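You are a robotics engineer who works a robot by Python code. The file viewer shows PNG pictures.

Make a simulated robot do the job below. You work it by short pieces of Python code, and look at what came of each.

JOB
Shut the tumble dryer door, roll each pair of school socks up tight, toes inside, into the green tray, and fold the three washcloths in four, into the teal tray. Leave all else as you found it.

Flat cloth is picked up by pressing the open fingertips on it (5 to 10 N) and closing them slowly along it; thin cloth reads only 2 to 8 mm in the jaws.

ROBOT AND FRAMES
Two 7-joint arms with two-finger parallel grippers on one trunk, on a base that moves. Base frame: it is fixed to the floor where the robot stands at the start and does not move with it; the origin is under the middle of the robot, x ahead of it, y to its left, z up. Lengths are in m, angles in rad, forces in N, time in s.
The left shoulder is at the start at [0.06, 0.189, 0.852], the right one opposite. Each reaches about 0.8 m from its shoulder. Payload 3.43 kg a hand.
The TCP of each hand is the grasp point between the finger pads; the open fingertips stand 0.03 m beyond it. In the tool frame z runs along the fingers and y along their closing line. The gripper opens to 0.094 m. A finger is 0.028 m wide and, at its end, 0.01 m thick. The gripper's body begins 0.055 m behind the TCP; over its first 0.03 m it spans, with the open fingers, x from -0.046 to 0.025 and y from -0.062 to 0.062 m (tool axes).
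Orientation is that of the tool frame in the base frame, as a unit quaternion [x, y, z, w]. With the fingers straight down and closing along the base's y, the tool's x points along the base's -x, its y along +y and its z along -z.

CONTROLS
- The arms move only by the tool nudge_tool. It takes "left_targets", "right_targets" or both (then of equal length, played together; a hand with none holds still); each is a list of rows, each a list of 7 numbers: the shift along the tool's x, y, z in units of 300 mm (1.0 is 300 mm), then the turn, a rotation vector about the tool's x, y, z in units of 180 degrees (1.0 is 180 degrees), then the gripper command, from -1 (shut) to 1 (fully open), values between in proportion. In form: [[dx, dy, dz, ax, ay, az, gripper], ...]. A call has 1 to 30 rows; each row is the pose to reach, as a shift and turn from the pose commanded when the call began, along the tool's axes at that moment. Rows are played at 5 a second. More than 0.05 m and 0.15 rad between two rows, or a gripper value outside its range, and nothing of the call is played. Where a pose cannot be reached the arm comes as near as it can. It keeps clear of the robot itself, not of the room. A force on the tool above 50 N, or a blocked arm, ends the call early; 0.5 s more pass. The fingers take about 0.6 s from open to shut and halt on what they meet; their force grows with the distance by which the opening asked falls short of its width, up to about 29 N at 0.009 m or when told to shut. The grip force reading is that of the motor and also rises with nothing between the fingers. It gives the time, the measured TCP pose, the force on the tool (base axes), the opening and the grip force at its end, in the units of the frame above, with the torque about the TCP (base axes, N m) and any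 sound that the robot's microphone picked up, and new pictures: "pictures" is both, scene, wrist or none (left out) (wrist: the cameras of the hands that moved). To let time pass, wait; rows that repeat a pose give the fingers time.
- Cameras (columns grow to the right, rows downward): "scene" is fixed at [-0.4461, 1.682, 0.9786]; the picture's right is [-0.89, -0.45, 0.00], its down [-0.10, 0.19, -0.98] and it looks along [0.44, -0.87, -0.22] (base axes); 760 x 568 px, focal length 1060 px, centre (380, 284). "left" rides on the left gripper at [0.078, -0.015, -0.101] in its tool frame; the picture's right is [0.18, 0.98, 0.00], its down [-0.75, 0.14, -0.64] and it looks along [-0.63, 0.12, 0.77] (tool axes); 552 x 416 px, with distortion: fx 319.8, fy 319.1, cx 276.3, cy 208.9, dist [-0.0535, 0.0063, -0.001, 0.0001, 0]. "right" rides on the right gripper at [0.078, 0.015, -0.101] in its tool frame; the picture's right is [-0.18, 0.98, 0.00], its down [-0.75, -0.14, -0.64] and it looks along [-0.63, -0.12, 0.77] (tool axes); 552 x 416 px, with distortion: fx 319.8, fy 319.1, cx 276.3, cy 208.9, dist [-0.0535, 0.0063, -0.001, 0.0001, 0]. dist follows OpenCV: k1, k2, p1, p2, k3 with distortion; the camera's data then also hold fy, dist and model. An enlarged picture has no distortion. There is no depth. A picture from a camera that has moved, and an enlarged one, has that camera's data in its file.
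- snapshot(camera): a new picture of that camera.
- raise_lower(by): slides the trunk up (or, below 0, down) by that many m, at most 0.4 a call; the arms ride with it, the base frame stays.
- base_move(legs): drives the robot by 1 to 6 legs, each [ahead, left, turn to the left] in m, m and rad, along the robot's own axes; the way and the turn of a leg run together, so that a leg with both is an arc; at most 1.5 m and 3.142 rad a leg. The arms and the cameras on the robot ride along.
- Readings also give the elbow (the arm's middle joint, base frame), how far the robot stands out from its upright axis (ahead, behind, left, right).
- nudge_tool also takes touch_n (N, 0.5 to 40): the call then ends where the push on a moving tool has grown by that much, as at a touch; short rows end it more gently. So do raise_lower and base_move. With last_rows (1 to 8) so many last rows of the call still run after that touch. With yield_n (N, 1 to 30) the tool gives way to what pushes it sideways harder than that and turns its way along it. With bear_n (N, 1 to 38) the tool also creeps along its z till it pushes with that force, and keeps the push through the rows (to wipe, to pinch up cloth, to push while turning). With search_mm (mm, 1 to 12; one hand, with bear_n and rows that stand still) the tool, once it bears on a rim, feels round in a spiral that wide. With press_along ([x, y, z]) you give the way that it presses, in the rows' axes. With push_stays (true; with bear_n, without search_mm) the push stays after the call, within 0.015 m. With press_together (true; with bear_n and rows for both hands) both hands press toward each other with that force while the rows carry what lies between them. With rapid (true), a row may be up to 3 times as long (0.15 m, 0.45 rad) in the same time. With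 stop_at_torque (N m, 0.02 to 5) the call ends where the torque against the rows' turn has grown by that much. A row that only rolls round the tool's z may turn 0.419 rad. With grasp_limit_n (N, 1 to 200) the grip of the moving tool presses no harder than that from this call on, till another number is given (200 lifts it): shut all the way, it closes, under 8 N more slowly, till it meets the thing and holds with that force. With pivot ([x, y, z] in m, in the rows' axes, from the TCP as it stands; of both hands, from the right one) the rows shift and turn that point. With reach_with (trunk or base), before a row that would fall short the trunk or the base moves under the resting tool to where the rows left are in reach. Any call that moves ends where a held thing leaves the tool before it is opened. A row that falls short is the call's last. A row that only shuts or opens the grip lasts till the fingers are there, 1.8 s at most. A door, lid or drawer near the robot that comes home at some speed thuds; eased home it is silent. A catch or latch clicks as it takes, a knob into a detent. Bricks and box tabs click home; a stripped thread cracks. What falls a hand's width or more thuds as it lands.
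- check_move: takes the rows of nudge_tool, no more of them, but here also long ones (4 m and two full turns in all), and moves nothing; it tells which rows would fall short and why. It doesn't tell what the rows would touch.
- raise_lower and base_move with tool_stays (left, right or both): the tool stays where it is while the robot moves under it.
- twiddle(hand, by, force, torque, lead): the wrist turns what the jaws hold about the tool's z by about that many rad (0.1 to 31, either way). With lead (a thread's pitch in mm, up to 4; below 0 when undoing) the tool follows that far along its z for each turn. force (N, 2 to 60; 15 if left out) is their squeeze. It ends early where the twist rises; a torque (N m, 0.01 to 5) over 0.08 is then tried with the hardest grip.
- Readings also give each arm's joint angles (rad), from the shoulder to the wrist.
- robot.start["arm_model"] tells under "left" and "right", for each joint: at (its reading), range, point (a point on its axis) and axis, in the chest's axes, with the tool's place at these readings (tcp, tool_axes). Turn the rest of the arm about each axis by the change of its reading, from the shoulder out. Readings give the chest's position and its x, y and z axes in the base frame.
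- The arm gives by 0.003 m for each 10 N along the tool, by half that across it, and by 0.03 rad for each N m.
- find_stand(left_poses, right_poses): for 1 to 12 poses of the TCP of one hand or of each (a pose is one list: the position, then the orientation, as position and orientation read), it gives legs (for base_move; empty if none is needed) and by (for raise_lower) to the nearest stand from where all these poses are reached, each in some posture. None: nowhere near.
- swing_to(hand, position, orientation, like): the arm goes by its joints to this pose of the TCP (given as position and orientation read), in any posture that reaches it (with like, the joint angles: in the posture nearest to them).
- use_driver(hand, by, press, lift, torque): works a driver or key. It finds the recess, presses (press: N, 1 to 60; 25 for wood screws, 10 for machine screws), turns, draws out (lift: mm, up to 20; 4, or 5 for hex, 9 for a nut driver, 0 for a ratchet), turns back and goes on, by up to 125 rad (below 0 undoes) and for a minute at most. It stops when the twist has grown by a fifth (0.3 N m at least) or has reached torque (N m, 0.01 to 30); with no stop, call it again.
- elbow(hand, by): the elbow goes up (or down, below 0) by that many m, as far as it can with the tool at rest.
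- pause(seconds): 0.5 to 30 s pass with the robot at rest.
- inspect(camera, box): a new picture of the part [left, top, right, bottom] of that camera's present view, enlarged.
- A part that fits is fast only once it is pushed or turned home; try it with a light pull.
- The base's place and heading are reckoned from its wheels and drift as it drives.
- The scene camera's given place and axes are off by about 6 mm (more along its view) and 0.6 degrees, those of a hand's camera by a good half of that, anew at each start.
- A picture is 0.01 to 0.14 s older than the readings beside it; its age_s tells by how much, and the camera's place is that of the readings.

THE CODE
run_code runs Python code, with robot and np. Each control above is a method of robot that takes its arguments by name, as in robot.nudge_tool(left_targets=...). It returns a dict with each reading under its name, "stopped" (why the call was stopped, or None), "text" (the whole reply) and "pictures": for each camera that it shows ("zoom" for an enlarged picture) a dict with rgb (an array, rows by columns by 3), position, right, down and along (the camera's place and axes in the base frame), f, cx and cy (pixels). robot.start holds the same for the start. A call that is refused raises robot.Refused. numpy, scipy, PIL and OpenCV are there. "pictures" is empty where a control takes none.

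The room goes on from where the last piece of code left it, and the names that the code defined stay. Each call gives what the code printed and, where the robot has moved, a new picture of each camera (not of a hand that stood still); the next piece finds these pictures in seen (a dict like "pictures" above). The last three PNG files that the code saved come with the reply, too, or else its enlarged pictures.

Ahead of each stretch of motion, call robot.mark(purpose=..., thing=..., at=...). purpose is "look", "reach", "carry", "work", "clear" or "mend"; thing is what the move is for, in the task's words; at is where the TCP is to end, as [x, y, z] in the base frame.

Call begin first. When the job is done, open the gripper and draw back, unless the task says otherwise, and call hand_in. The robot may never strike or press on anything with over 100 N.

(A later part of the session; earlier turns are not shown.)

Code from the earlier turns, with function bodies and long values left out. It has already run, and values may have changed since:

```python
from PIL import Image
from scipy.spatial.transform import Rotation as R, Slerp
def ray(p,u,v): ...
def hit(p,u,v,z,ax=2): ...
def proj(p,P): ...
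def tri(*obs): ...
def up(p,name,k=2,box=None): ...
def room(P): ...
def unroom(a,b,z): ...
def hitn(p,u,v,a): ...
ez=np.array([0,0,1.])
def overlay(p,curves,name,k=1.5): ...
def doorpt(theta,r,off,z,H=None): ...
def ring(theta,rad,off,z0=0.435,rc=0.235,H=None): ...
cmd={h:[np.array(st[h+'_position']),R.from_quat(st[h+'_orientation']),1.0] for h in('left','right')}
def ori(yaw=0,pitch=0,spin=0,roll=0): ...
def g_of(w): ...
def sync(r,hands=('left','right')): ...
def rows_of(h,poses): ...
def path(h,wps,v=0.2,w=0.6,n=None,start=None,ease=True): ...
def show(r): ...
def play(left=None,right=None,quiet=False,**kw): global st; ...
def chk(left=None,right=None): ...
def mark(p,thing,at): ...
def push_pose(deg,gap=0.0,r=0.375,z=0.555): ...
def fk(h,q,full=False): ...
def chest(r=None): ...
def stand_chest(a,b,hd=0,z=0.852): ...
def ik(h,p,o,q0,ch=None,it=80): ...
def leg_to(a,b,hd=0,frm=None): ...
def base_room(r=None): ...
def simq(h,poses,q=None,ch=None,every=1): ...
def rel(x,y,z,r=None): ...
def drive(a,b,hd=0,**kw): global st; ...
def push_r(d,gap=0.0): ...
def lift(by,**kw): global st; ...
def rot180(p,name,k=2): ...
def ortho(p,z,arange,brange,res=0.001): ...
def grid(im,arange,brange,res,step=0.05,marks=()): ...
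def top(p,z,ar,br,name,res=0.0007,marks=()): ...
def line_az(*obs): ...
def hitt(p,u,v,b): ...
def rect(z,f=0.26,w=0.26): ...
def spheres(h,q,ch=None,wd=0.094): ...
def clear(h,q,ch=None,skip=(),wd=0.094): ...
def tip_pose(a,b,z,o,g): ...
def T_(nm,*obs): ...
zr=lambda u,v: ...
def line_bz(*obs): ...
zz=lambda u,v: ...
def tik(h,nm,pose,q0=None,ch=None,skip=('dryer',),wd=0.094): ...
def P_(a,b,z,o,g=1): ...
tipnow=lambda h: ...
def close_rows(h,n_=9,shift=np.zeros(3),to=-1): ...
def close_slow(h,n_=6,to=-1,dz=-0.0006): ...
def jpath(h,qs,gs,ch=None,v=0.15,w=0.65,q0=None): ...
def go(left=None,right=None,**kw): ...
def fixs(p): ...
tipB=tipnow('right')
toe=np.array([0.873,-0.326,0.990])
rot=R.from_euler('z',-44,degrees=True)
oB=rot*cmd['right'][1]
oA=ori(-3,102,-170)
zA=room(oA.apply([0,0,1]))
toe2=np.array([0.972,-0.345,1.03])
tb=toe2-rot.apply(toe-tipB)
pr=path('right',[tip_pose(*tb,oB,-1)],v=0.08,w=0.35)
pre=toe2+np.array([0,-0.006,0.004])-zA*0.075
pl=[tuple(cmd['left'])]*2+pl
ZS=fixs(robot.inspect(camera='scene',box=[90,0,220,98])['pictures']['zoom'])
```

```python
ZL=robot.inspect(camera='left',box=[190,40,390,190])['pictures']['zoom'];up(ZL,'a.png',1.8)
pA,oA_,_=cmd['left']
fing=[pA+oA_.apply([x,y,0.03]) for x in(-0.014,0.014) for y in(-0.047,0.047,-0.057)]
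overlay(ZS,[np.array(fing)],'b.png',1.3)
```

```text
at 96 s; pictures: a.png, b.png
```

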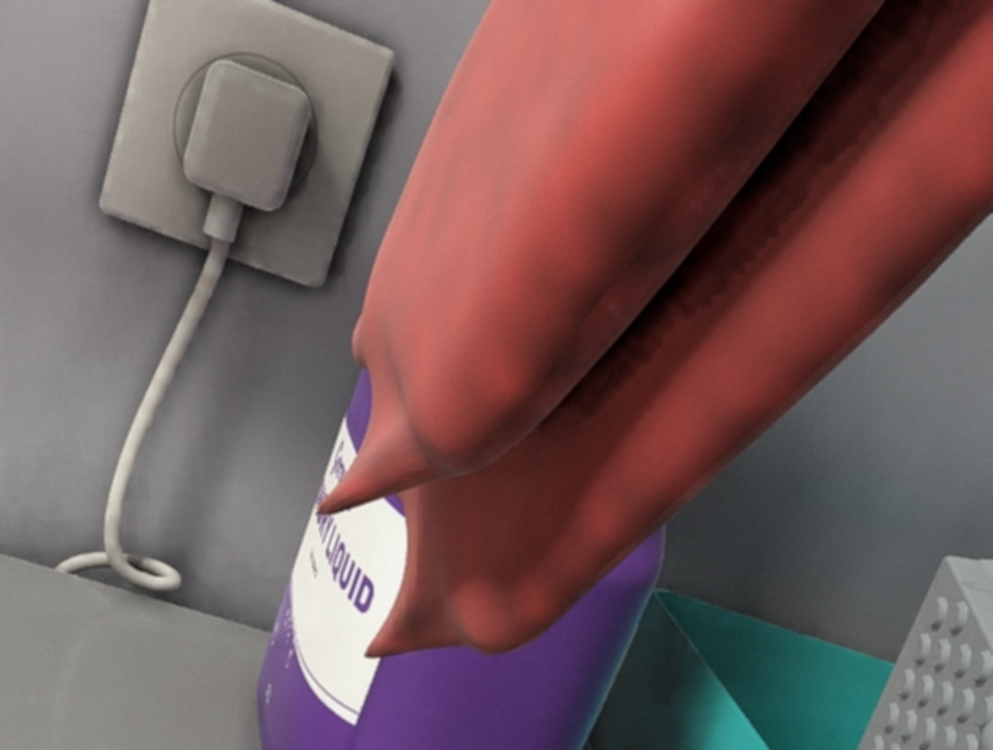

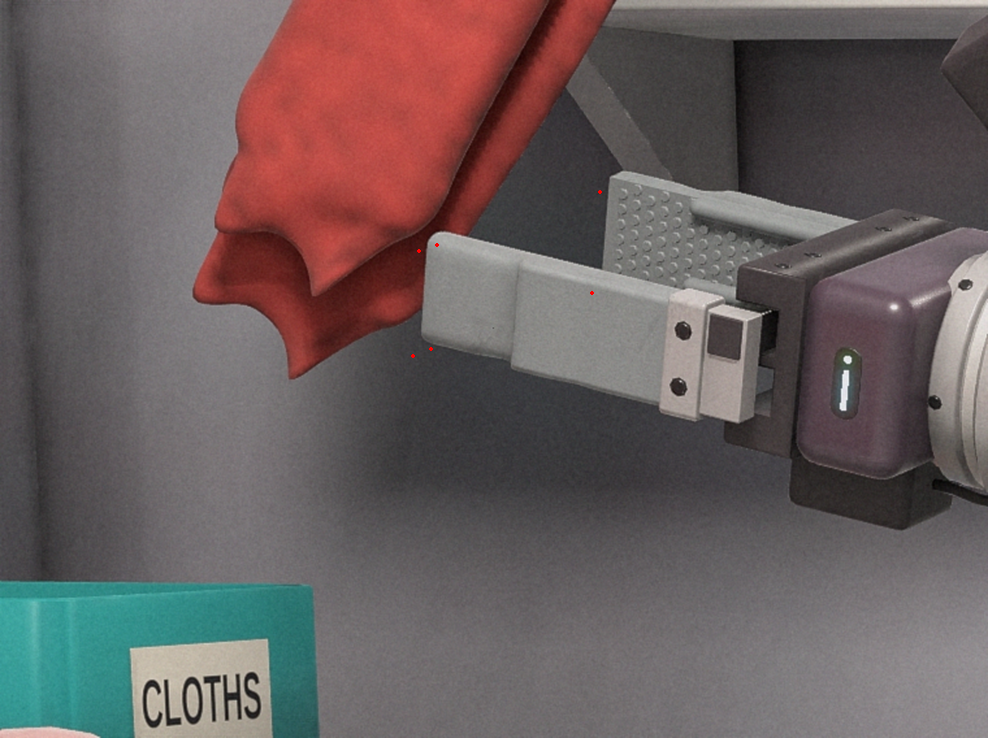

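```python
def TT(nm,l,s_,ZL=None,ZS_=None,kl=1.8,ks=1.3,off=(-12,15)):
    X,e=tri((globals()['ZL'],l[0]/kl,l[1]/kl),(ZS,(s_[0]+off[0])/ks,(s_[1]+off[1])/ks))
    print(nm,room(X),'tool',cmd['left'][1].inv().apply(X-cmd['left'][0]),np.round(e[0],4));return X
TT('outer near horn',(318,513),(314,295));TT('outer far horn',(355,355),(218,226));TT('outer near corner',(470,465),(420,228))
TT('inner near horn',(366,656),(292,378));TT('inner near corner',(500,650),(400,322));
```

```text
outer near horn [ 0.9601 -0.3442  1.0073] tool [-0.0221 -0.0101  0.0874] 0.0005
outer far horn [ 0.9877 -0.346   1.0247] tool [-0.0111 -0.0078  0.1181] 0.0017
outer near corner [ 0.9332 -0.355   1.0255] tool [-0.0014  0.0059  0.0655] 0.0002
inner near horn [ 0.9748 -0.3603  0.9849] tool [-0.0495  0.0005  0.098 ] 0.001
inner near corner [ 0.9474 -0.3712  1.0006] tool [-0.0311  0.0163  0.075 ] 0.0003
at 96 s; pictures: none, as the robot has not moved
```

```python
pA,oA_,_=cmd['left'];tgt=pA+oA_.apply([0.001,0.006,0.071])
pl=path('left',[(tgt,oA_,0.5)],v=0.07)+[(tgt+ez*0.0002*i,oA_,g) for i,g in enumerate((0.0,-0.5,-1,-1))]
mark('reach','toes of the red school socks',tgt)
r=go(left=pl)
ZS=fixs(robot.inspect(camera='scene',box=[90,0,220,98])['pictures']['zoom'])
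```

```text
t=98.8 stopped=None
 left: room[ 0.9382 -0.3547  1.0291] F[0.8 0.  2.1] w=0.0078 gf=29.1 q[-0.55  1.3   1.12  0.72  0.5  -1.78 -2.97]
 right: room[ 0.9183 -0.4119  1.2307] F[-0.4 -0.1 -0.2] w=0.0066 gf=17.7 q[-0.48  0.68 -0.24  1.98 -0.35  0.57  2.69]
 | left joints allow a turn about the tool's z of: [0.0, -4.189]
at 99 s; pictures: scene, left, 114_zoom.png
```

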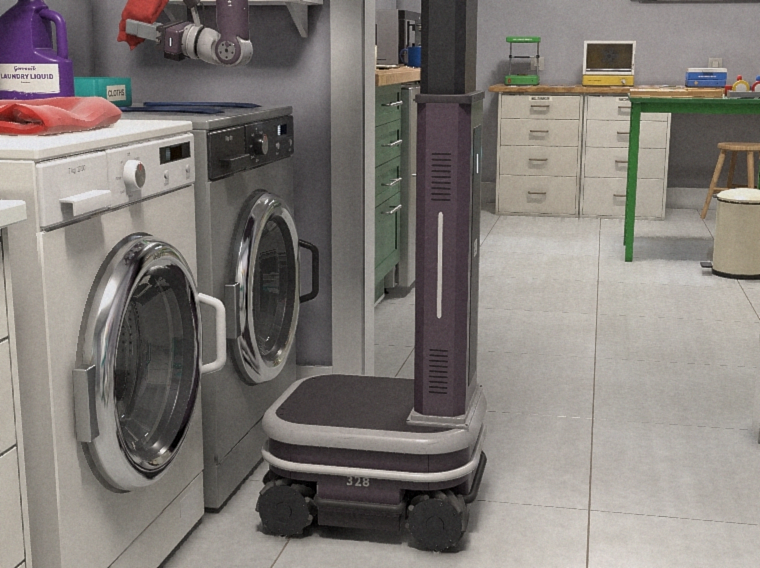

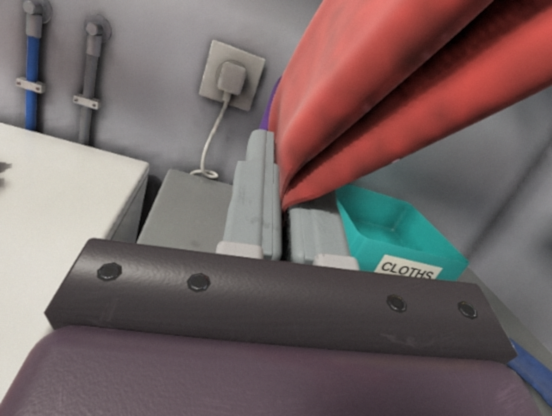

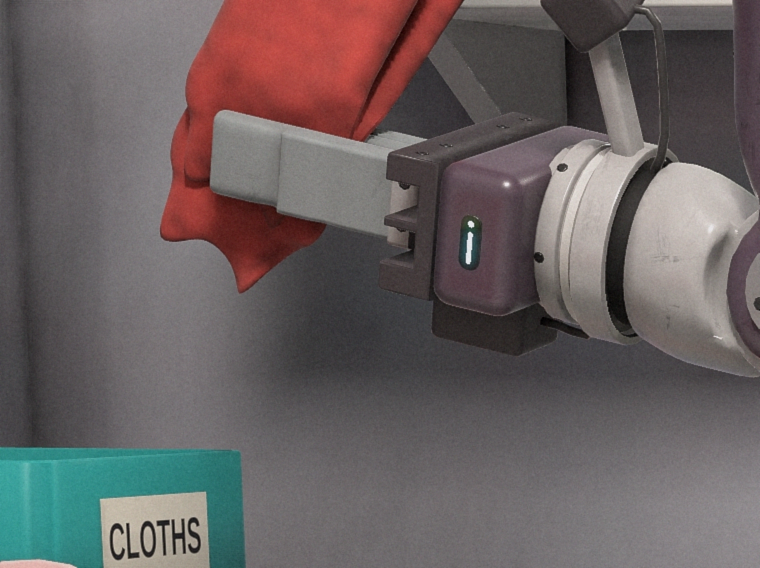

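```python
YA=-3
def Apose(spin,tip=(0.968,-0.356,1.03),pit=88,g=-1): return tip_pose(*tip,ori(YA,pit,spin),g)
def Bfeed(dist,dz=0.01,ax=-0.005,g=-1,tip=(0.968,-0.356,1.03),o=None):
    y=np.radians(YA);f=np.array([np.cos(y),np.sin(y),0]);rt=np.array([np.sin(y),-np.cos(y),0])
    return tip_pose(*(np.array(tip)+f*ax+rt*dist+ez*dz),o or ori(15,6,YA-90-15),g)
pl=path('left',[Apose(-168)],v=0.05,w=0.15)
pr=path('right',[Bfeed(0.135,0.135,-0.02,o=ori(0,11,-101)),Bfeed(0.195,0.02)],v=0.1,w=0.4)
print(len(pl),len(pr));q=simq('left',pl,every=6);simq('right',pr,every=4)
wind=[Apose(s_) for s_ in range(-160,176,12)]
chk(left=pl[-1:]+wind)
mark('work','red school socks',pr[-1][0])
r=go(left=pl,right=pr)
ZS=fixs(robot.inspect(camera='scene',box=[90,0,220,98])['pictures']['zoom'])
```

```text
10 13
0 [-0.55  1.28  1.13  0.73  0.49 -1.76 -2.97] 0.0001
6 [-0.55  1.11  1.19  0.87  0.5  -1.62 -2.93] 0.0
9 [-0.55  1.05  1.2   0.93  0.5  -1.57 -2.92] 0.0001
0 [-0.44  0.68 -0.24  1.99 -0.33  0.55  2.62] 0.0
4 [-0.26  0.71 -0.21  2.01 -0.14  0.44  2.17] 0.0001
8 [-0.12  0.86 -0.17  1.94 -0.    0.37  1.81] 0.0
12 [-0.06  1.01 -0.14  1.85  0.07  0.32  1.63] 0.0
left hand would fall short: row 17, 18, 19, 20, 21, 22, 23, 24, 25, 26, 27, 28, 29 (row 17: joint 6, 7 at its end (1 is at the shoulder); short by 0.0 m and 2.793 rad; another posture of the arm reaches the last pose; with reach_with the robot looks for a place from which the rows are in reach)
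t=101.8 stopped=None
 left: room[ 0.9382 -0.3539  1.0311] F[ 0.7 -0.1  1.7] w=0.0078 gf=29.3 q[-0.55  1.04  1.2   0.94  0.5  -1.58 -2.91]
 right: room[ 0.9508 -0.5515  1.0785] F[0.1 0.2 0.1] w=0.0066 gf=16.9 q[-0.06  0.99 -0.1   1.83  0.07  0.32  1.62]
 | left joints allow a turn about the tool's z of: [0.0, -5.934] | right joints allow a turn about the tool's z of: [1.396, -4.538]
at 102 s; pictures: scene, right, left, 119_zoom.png
```

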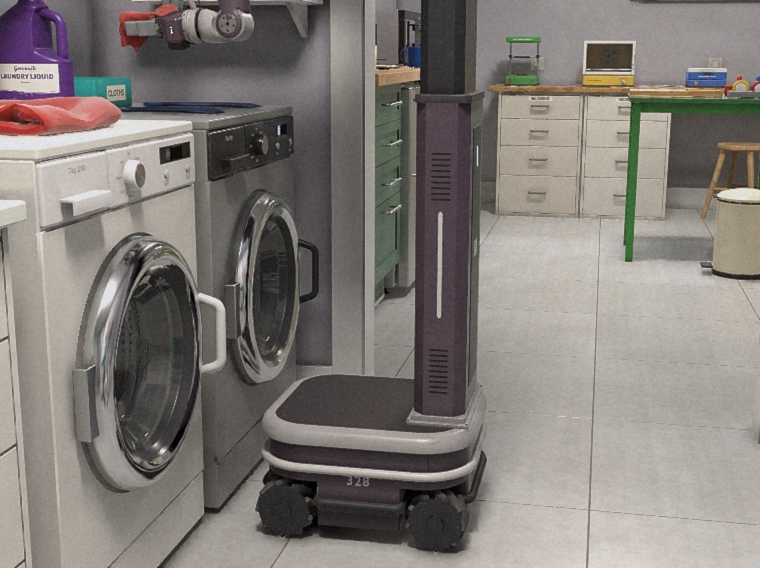

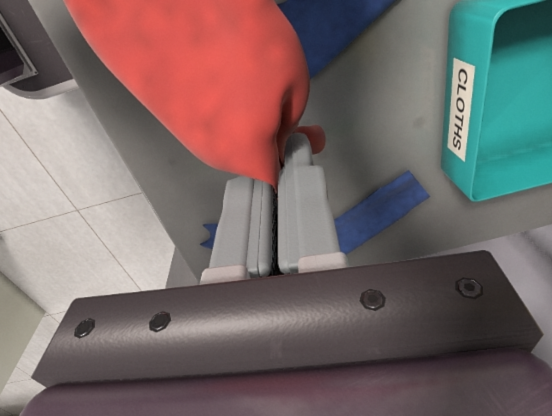

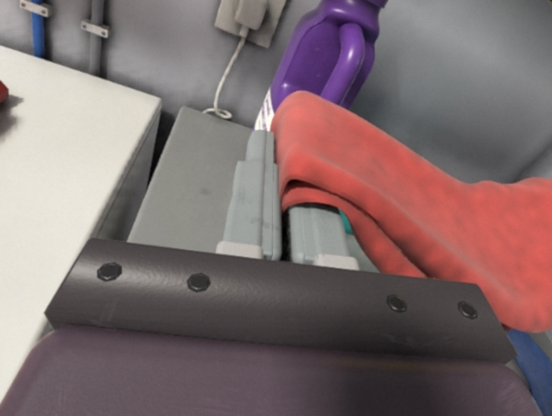

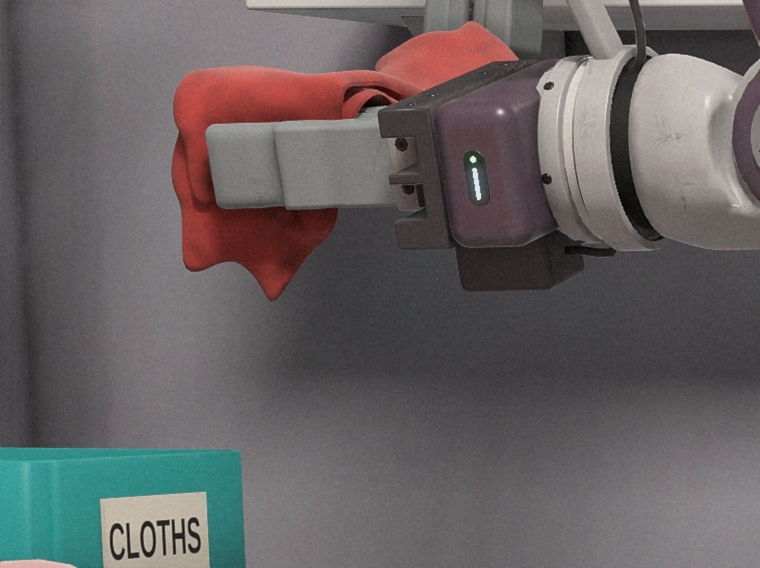

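```python
def wind(s0,s1,d0,d1,ax0,ax1,dz0=0.02,dz1=0.02,step=10):
    N=int(round(abs(s1-s0)/step));U=np.arange(1,N+1)/N
    return [Apose(s0+(s1-s0)*u) for u in U],[Bfeed(d0+(d1-d0)*u,dz0+(dz1-dz0)*u,ax0+(ax1-ax0)*min(1,u*1.6)) for u in U]
pl,pr=wind(-168,0,0.195,0.138,-0.005,0.025,0.02,0.012)
mark('work','red school socks',pl[-1][0])
r=go(left=pl,right=pr)
ZS=fixs(robot.inspect(camera='scene',box=[90,0,220,98])['pictures']['zoom'])
```

```text
t=105.9 stopped=None
 left: room[ 0.939  -0.3549  1.0305] F[ 2.4 -1.3  1.5] w=0.0075 gf=28.9 q[-0.56  0.98  1.4   0.71  0.5  -1.5  -0.02]
 right: room[ 0.9831 -0.4954  1.0719] F[-1.3  1.6  0.1] w=0.0066 gf=16.9 q[-0.18  1.09 -0.13  1.64  0.02  0.43  1.79]
 | left joints allow a turn about the tool's z of: [2.967, -2.967] | right joints allow a turn about the tool's z of: [1.222, -4.712]
at 106 s; pictures: scene, right, left, 123_zoom.png
```

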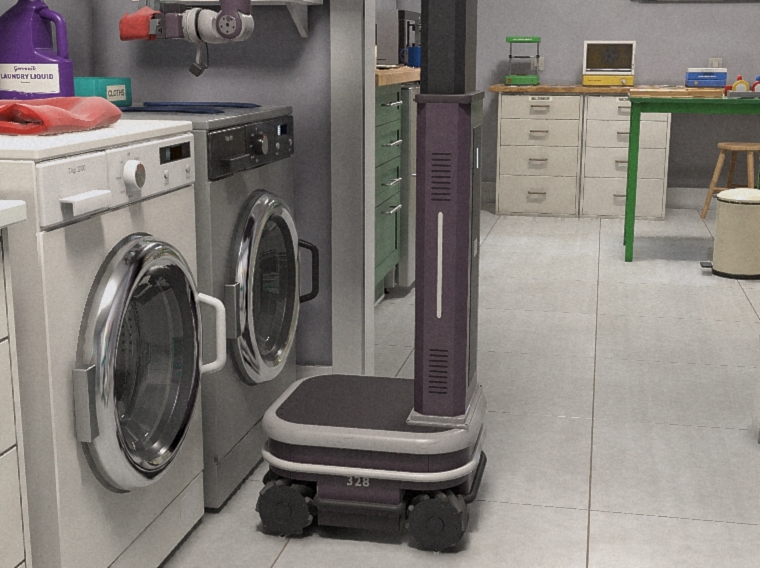

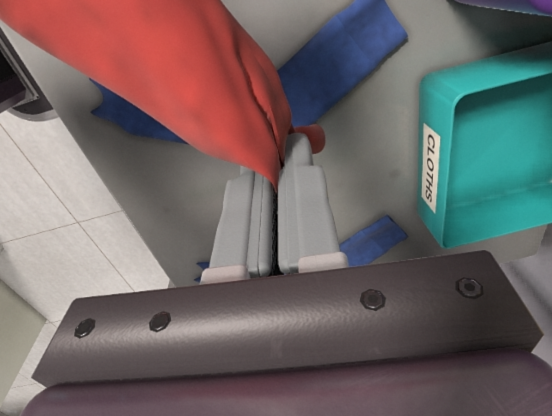

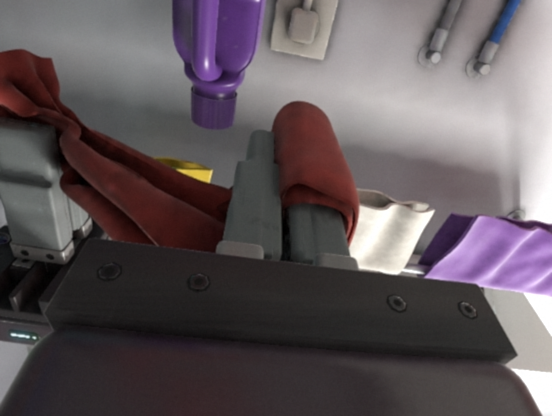

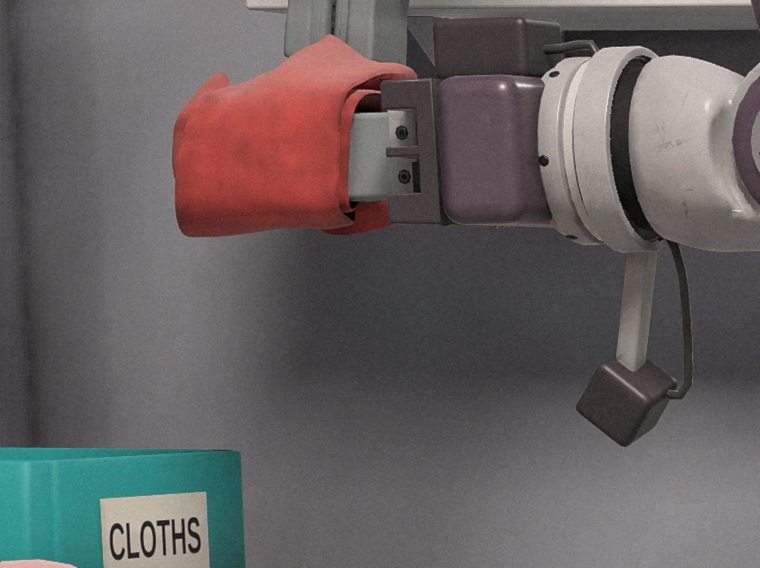

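```python
pl,pr=wind(0,100,0.138,0.082,0.025,0.0,0.012,0.008)
r=go(left=pl,right=pr)
ZS=fixs(robot.inspect(camera='scene',box=[90,0,220,98])['pictures']['zoom'])
```

```text
t=108.9 stopped=None
 left: room[ 0.9386 -0.3542  1.0307] F[ 0.3 -0.1  1.5] w=0.0075 gf=28.8 q[-0.55  0.96  1.47  0.63  0.5  -1.47  1.71]
 right: room[ 0.9611 -0.4378  1.0675] F[-0.1 -0.1  0.4] w=0.0066 gf=17.7 q[-0.31  1.08 -0.11  1.66 -0.02  0.39  1.96]
 | left joints allow a turn about the tool's z of: [4.712, -1.222] | right joints allow a turn about the tool's z of: [1.047, -4.887]
at 110 s; pictures: scene, right, left, 127_zoom.png
```

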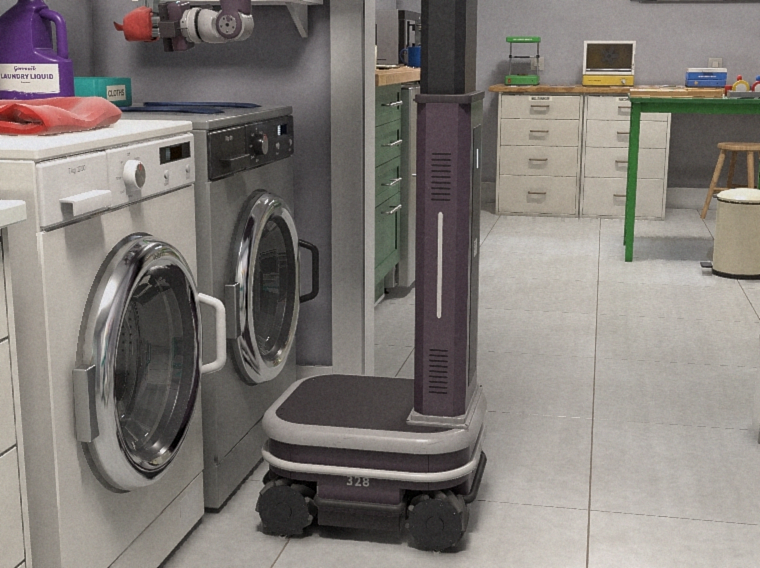

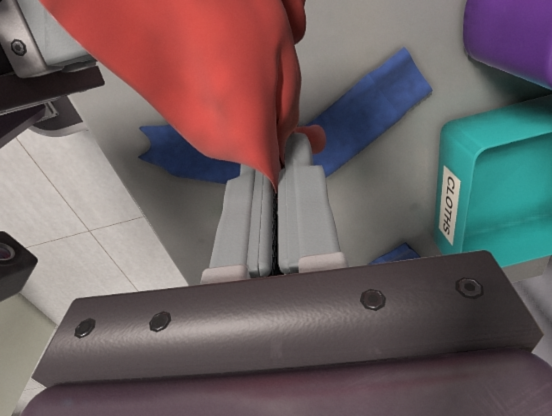

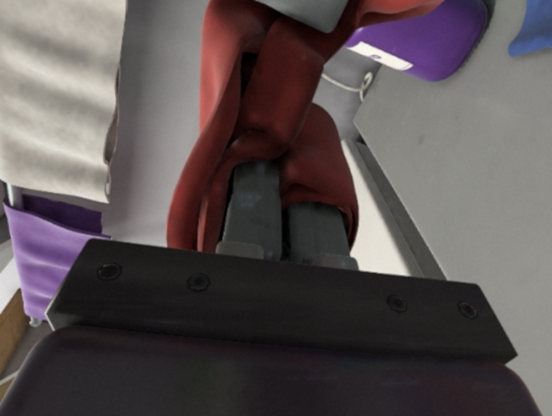

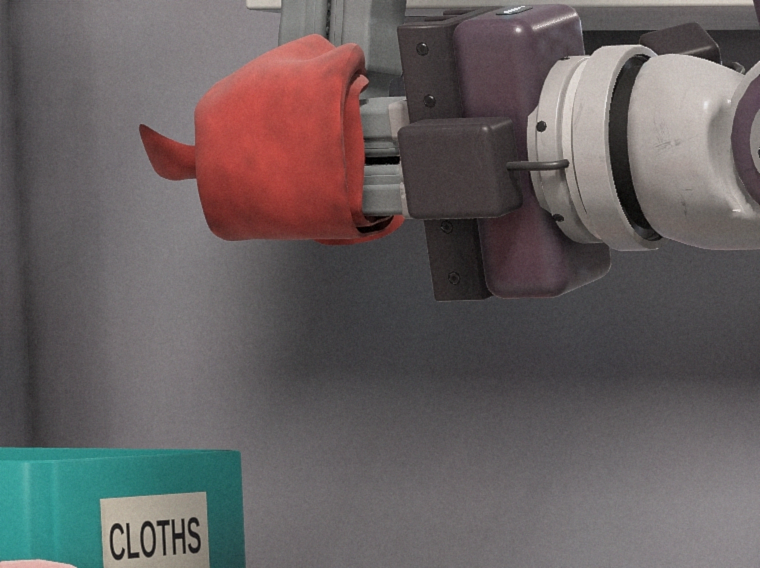

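```python
pl,pr=wind(100,170,0.082,0.057,0.0,-0.002,0.008,0.0)
r=go(left=pl,right=pr)
ZS=fixs(robot.inspect(camera='scene',box=[90,0,220,98])['pictures']['zoom'])
```

```text
t=112.7 stopped=None
 left: room[ 0.9385 -0.3541  1.0305] F[ 0.7 -0.3 -0.1] w=0.0075 gf=28.5 q[-0.55  0.96  1.51  0.58  0.5  -1.45  2.92]
 right: room[ 0.9609 -0.4131  1.06  ] F[ 0.  -0.2  2.1] w=0.0066 gf=17.5 q[-0.36  1.12 -0.11  1.61 -0.03  0.41  2.02]
 | left joints allow a turn about the tool's z of: [5.934, 0.0] | right joints allow a turn about the tool's z of: [0.873, -4.887]
at 114 s; pictures: scene, right, left, 131_zoom.png
```

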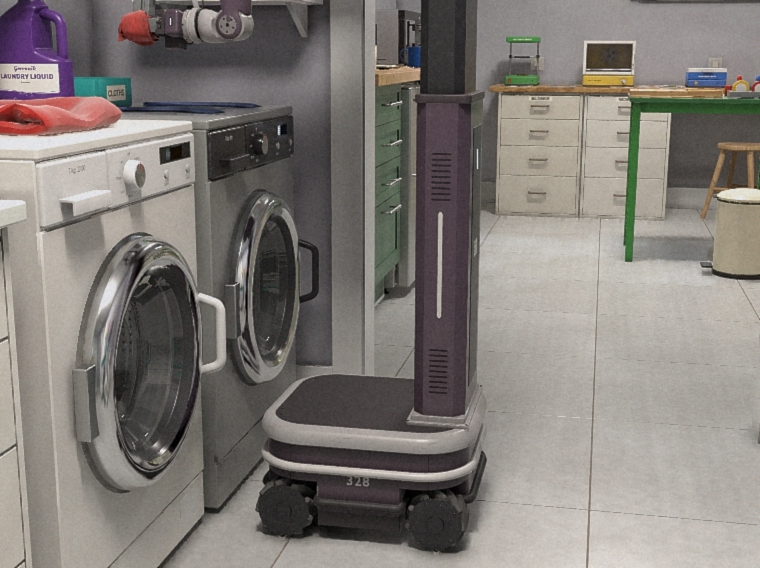

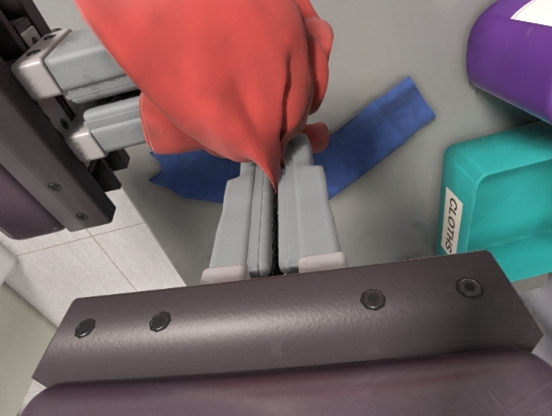

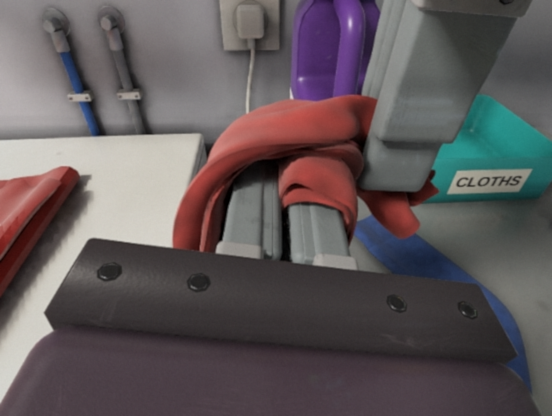

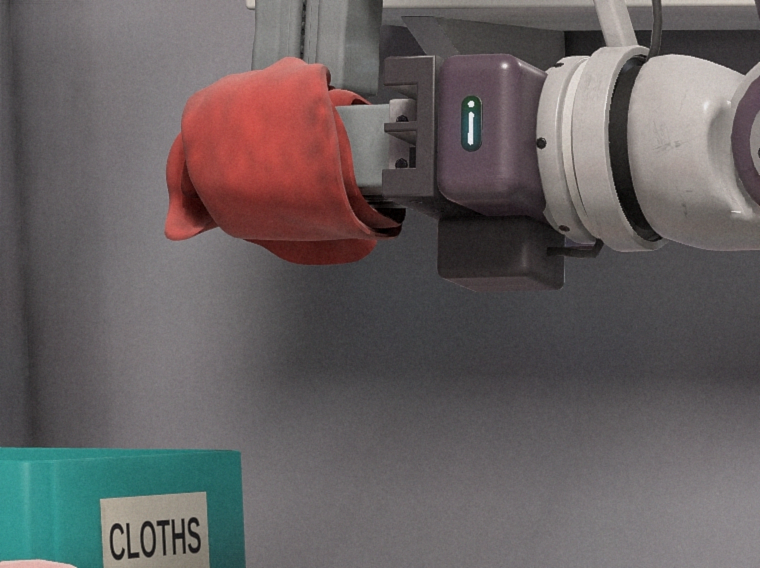

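```python
pr=[Bfeed(0.056,-0.001,-0.002,g_of(0.018)),Bfeed(0.056,-0.001,-0.002,g_of(0.045))]+path('right',[Bfeed(0.062,0.03,0.0,g_of(0.05))],v=0.06,start=Bfeed(0.056,-0.001,-0.002,g_of(0.045)))
mark('clear','cuffs of the red school socks',pr[-1][0])
r=go(right=pr)
ZS=fixs(robot.inspect(camera='scene',box=[90,0,220,98])['pictures']['zoom'])
ZL=robot.inspect(camera='left',box=[130,40,470,295])['pictures']['zoom']
```

```text
t=116.4 stopped=None
 left: room[ 0.9388 -0.3541  1.0308] F[0.9 0.  1.8] w=0.0075 gf=29.0 q[-0.55  0.96  1.51  0.58  0.5  -1.45  2.92]
 right: room[ 0.9622 -0.4183  1.0898] F[-0.1 -0.1  0.1] w=0.0507 gf=0.1 q[-0.35  1.05 -0.12  1.65 -0.02  0.46  2.  ]
 | right joints allow a turn about the tool's z of: [1.047, -4.887]
at 117 s; pictures: scene, right, 135_zoom.png, 136_zoom.png
```

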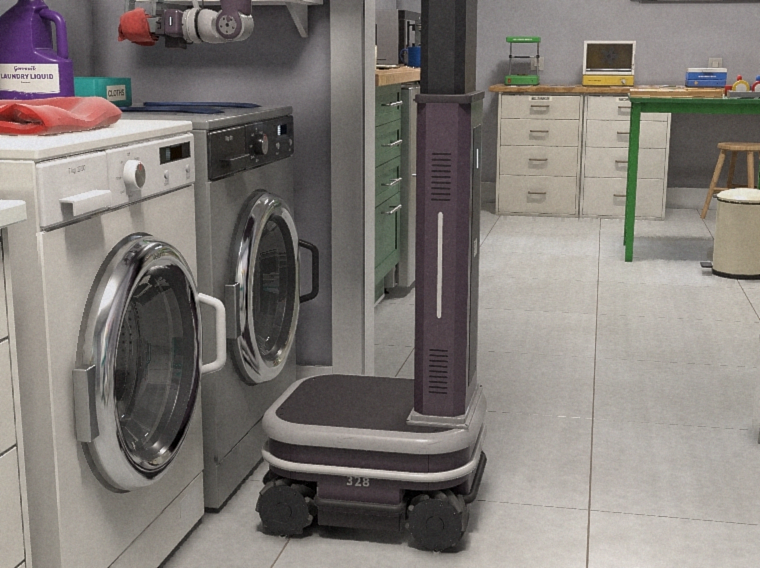

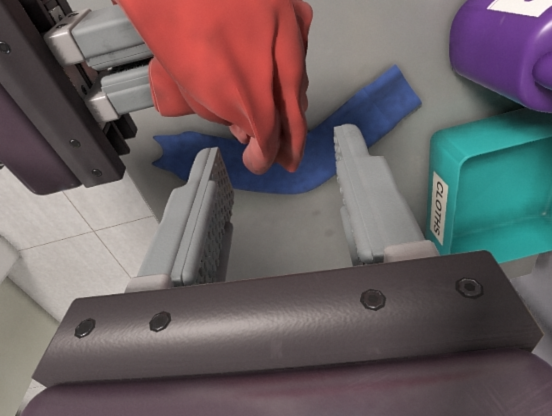

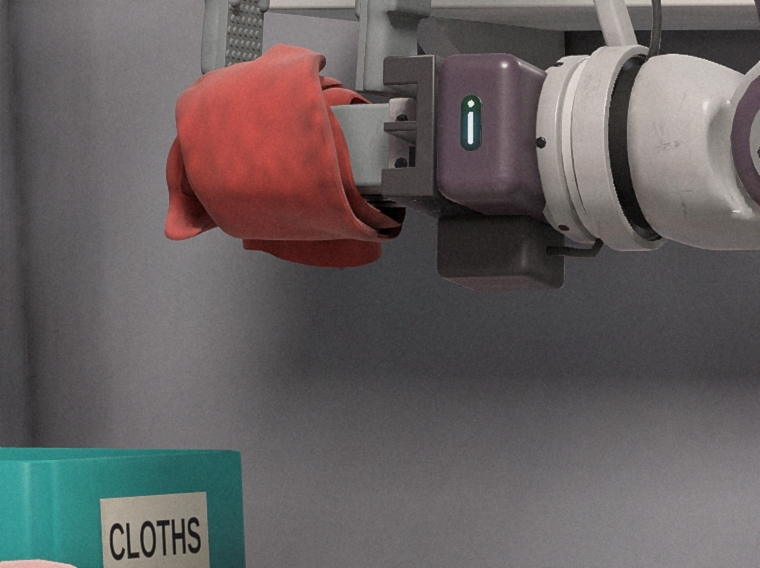

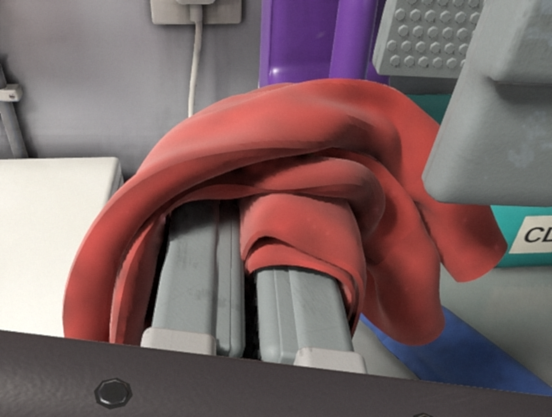

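```python
oG=ori(YA,0,0)
pr=path('right',[Bfeed(0.045,0.062,0.008,0.6,o=ori(15,3,-65)),Bfeed(0.015,0.048,0.012,1,o=oG)],v=0.1,w=0.6)
simq('right',pr,every=4)
mark('reach','red sock roll',pr[-1][0])
r=go(right=pr)
ZL=robot.inspect(camera='left',box=[130,0,470,255])['pictures']['zoom']
ZS=fixs(robot.inspect(camera='scene',box=[90,0,220,98])['pictures']['zoom'])
```

```text
0 [-0.35  1.05 -0.12  1.64 -0.02  0.48  1.92] 0.0
4 [-0.36  1.04 -0.15  1.59 -0.01  0.58  1.57] 0.0
8 [-0.38  1.08 -0.18  1.51 -0.    0.69  1.1 ] 0.0
12 [-0.41  1.14 -0.19  1.42  0.    0.76  0.68] 0.0
15 [-0.42  1.18 -0.2   1.37 -0.    0.79  0.48] 0.0002
t=120.1 stopped=None
 left: room[ 0.9388 -0.3539  1.0308] F[0.9 0.1 1.8] w=0.0075 gf=29.5 q[-0.55  0.96  1.51  0.58  0.5  -1.45  2.92]
 right: room[ 0.9796 -0.3713  1.1075] F[0.4 0.  0.5] w=0.0939 gf=0.0 q[-0.42  1.16 -0.16  1.35  0.    0.79  0.48]
 | right joints allow a turn about the tool's z of: [2.443, -3.491]
at 120 s; pictures: scene, right, 140_zoom.png, 141_zoom.png
```

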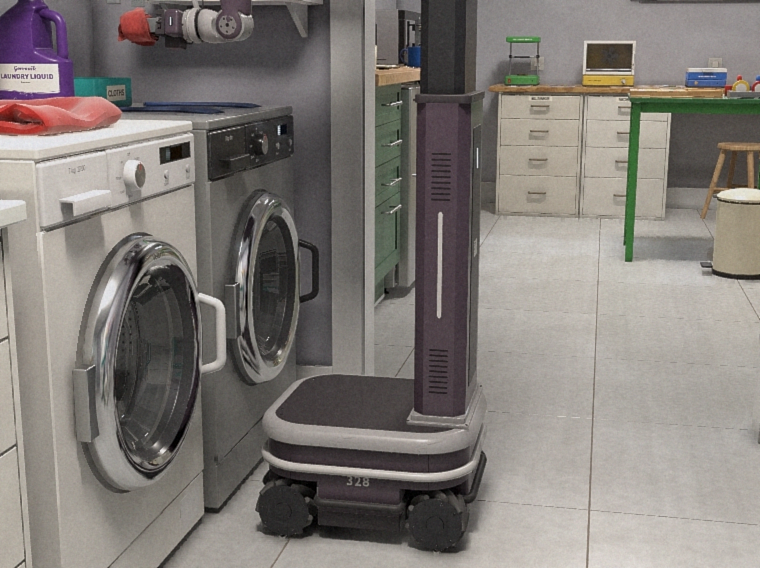

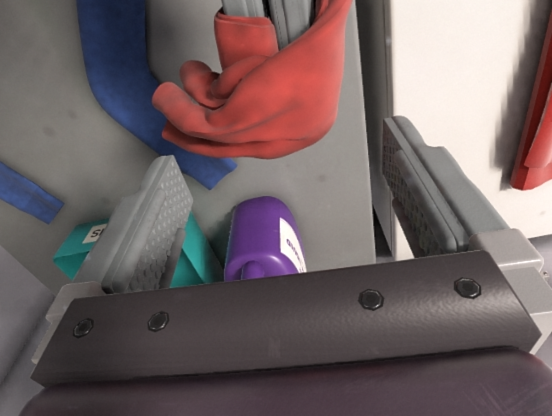

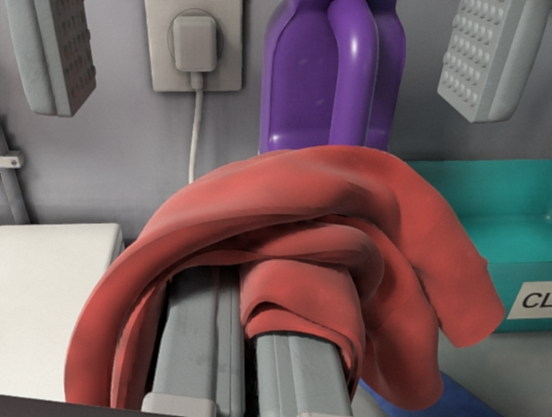

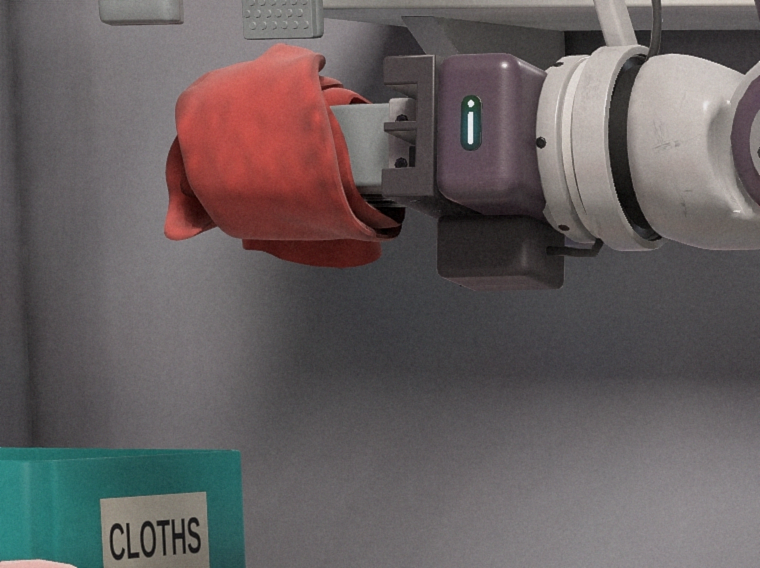

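```python
RB=robot.snapshot(camera='right')['pictures']['right']
pA,oA_,_=cmd['left'];pB,oB_,_=cmd['right']
mk=[room(pA+oA_.apply([0,y,z]))[:2] for y in(-0.014,0.014) for z in(0.03,0.005,-0.02)]+[room(pB+oB_.apply([x,y,0.03]))[:2] for y in(-0.047,0.047) for x in(-0.014,0.014)]
I=[grid(ortho(RB,z,(0.89,1.03),(-0.45,-0.29),0.0003),(0.89,1.03),(-0.45,-0.29),0.0003,0.02,mk) for z in(1.03,1.05)]
W=Image.new('RGB',(I[0].width*2,I[0].height));W.paste(I[0],(0,0));W.paste(I[1],(I[0].width,0));W.save('a.png')
```

```text
at 120 s; pictures: a.png
```

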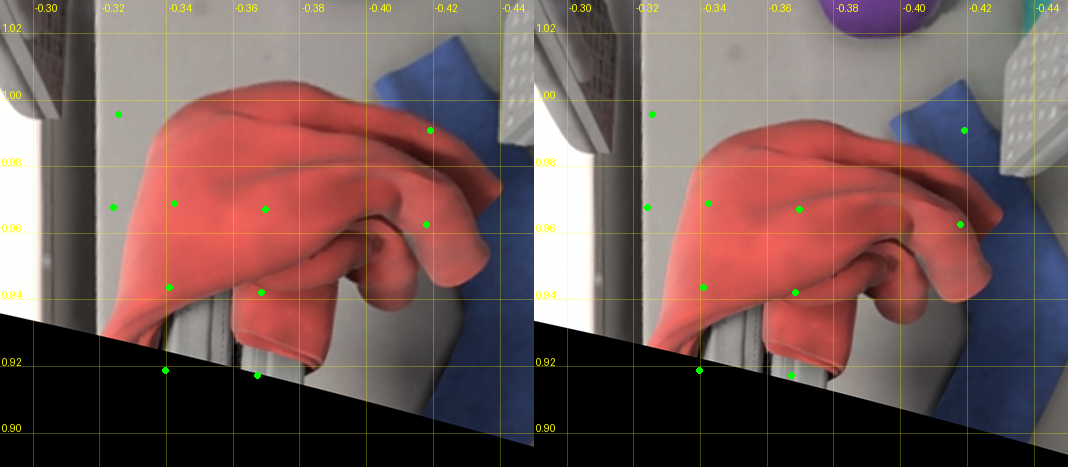

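```python
pr=path('right',[tip_pose(0.972,-0.381,1.045,oG,1),tip_pose(0.970,-0.378,1.008,oG,1),tip_pose(0.970,-0.366,1.003,oG,g_of(0.06))],v=0.045)
pr[-3:]=[(p,o,g) for (p,o,_),g in zip(pr[-3:],(g_of(0.082),g_of(0.07),g_of(0.06)))]
mark('reach','red sock roll',pr[-1][0])
r=go(right=pr)
ZL=robot.inspect(camera='left',box=[130,40,470,295])['pictures']['zoom']
ZS=fixs(robot.inspect(camera='scene',box=[90,0,220,98])['pictures']['zoom'])
```

```text
t=122.8 stopped=None
 left: room[ 0.9386 -0.3537  1.0308] F[0.2 0.5 1.6] w=0.0075 gf=28.5 q[-0.55  0.96  1.51  0.58  0.5  -1.45  2.92]
 right: room[ 0.9698 -0.3657  1.0328] F[ 0.4 -1.1  0.5] w=0.0603 gf=0.5 q[-0.44  1.29 -0.1   1.28  0.01  0.67  0.48]
 | right joints allow a turn about the tool's z of: [2.443, -3.491]
at 123 s; pictures: scene, right, 146_zoom.png, 147_zoom.png
```

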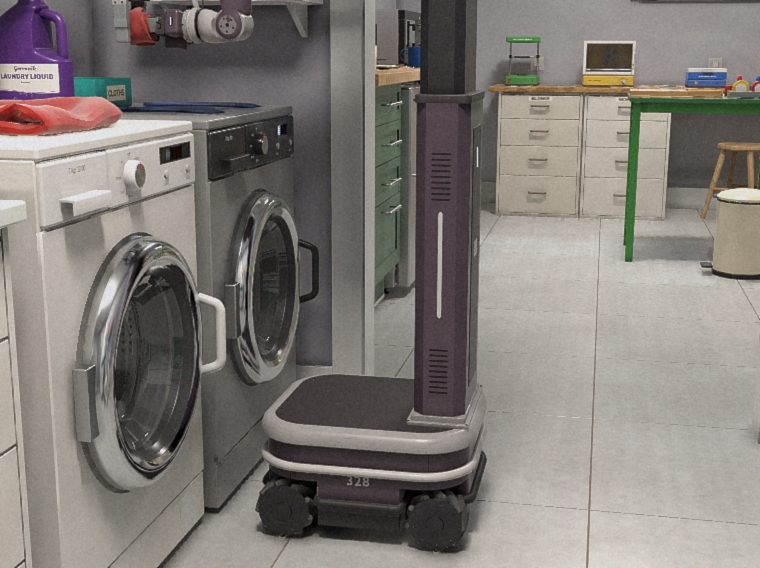

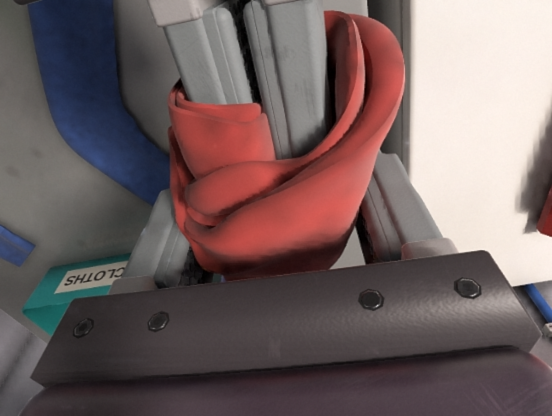

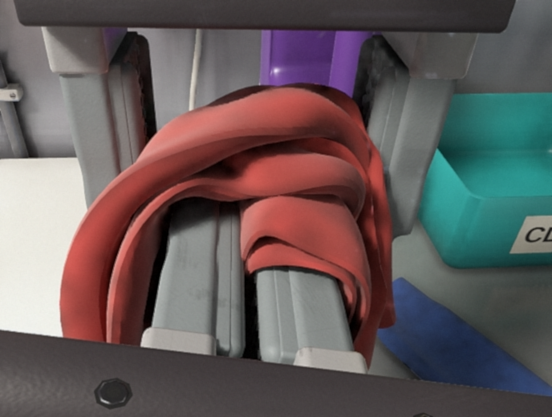

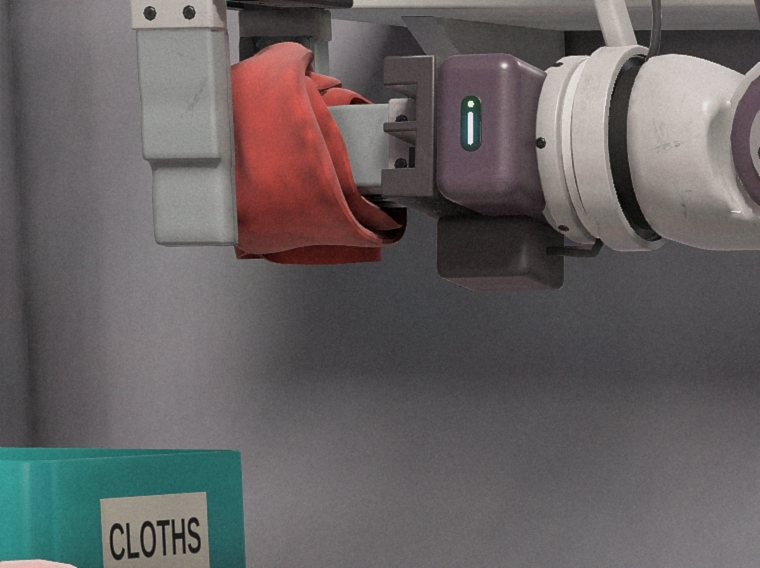

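```python
gA=g_of(0.0135)
fA=np.array([np.cos(np.radians(YA)),np.sin(np.radians(YA)),0])
def Aback(d,g=gA): return Apose(170,tip=np.array([0.968,-0.356,1.03])-fA*d+np.array([0,0,0.035*d]),g=g)
pr=[tip_pose(0.970,-0.3685,1.003,oG,g_of(0.052))]
pl=[Aback(0,-1),Aback(0.0003),Aback(0.0006)]+[Aback(d) for d in(0.004,0.009,0.014,0.018)]
mark('clear','red sock roll',pl[-1][0])
r=go(left=pl,right=pr)
ZL=robot.inspect(camera='left',box=[130,40,470,295])['pictures']['zoom']
ZS=fixs(robot.inspect(camera='scene',box=[90,0,220,98])['pictures']['zoom'])
```

```text
t=125.3 stopped=stopped in row 7 (right hand): the held thing left the tool; the commanded pose is now the measured one
 left: room[ 0.9201 -0.3526  1.0312] F[-1.6 -1.3  2.4] w=0.0132 gf=0.2 q[-0.59  0.94  1.48  0.7   0.53 -1.52  2.96]
 right: room[ 0.9711 -0.3679  1.0335] F[ 2.4  1.  -0.1] w=0.0516 gf=0.5 q[-0.44  1.28 -0.09  1.28  0.    0.67  0.49]
 | left joints allow a turn about the tool's z of: [6.109, 0.0] | right joints allow a turn about the tool's z of: [2.443, -3.491] | stopped in row 7 (right hand): the held thing left the tool; the commanded pose is now the measured one
at 126 s; pictures: scene, right, left, 151_zoom.png, 152_zoom.png
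```

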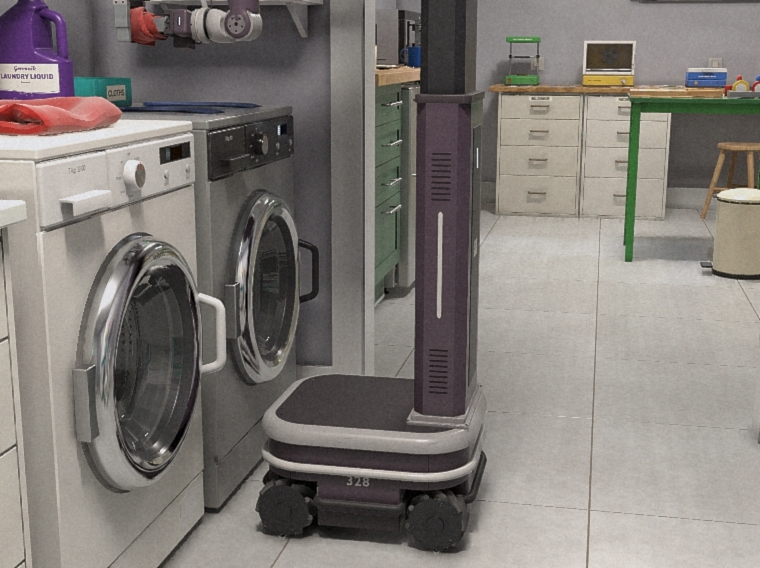

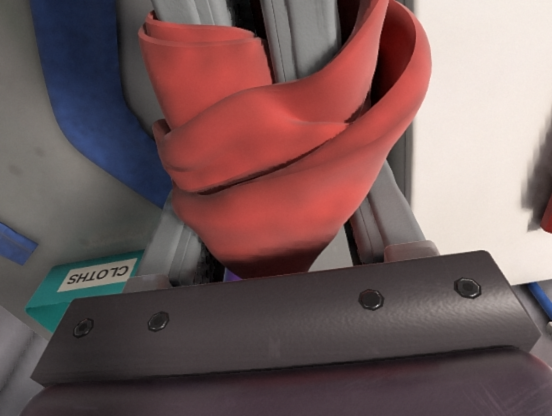

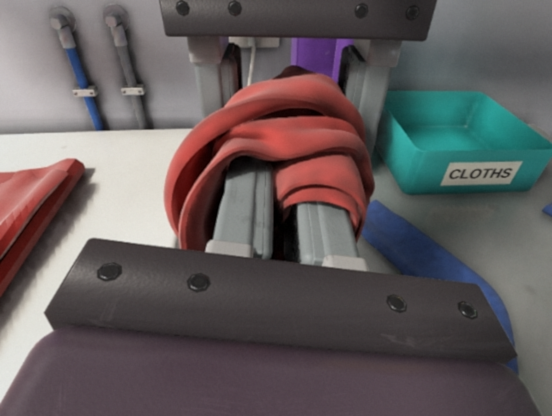

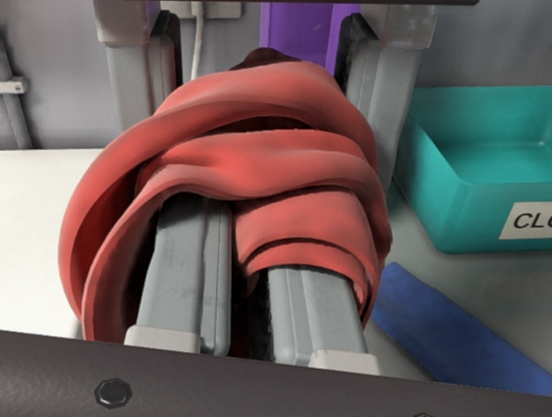

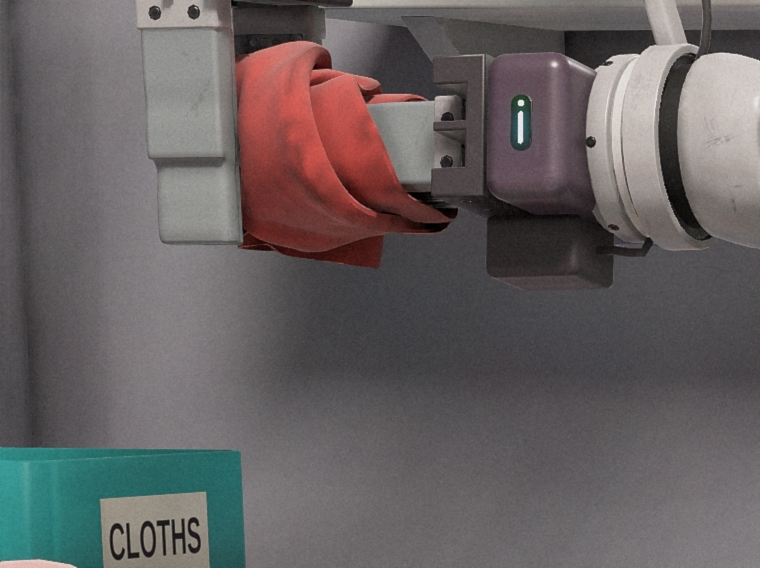

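```python
cmd['left'][2]=gA;cmd['right'][2]=g_of(0.052)
pl=[Aback(d) for d in(0.013,0.007,0.002,-0.001)]
pr=[tuple(cmd['right'])]*4+[tip_pose(0.971,-0.368,1.003,oG,g_of(0.066)),tip_pose(0.978,-0.367,1.003,oG,g_of(0.066)),tip_pose(0.9845,-0.366,1.003,oG,g_of(0.066))]
mark('mend','red sock roll',pl[-1][0])
r=go(left=pl,right=pr)
ZL=robot.inspect(camera='left',box=[130,40,470,295])['pictures']['zoom']
ZS=fixs(robot.inspect(camera='scene',box=[90,0,220,98])['pictures']['zoom'])
```

```text
t=127.8 stopped=None
 left: room[ 0.939  -0.3539  1.031 ] F[0.7 0.1 1.6] w=0.0132 gf=0.1 q[-0.55  0.97  1.43  0.67  0.5  -1.48  2.94]
 right: room[ 0.985  -0.3662  1.0331] F[-0.1 -0.4  0.6] w=0.0657 gf=0.7 q[-0.43  1.33 -0.11  1.2   0.    0.72  0.48]
 | left joints allow a turn about the tool's z of: [5.934, 0.0] | right joints allow a turn about the tool's z of: [2.443, -3.491]
at 128 s; pictures: scene, right, left, 156_zoom.png, 157_zoom.png
```

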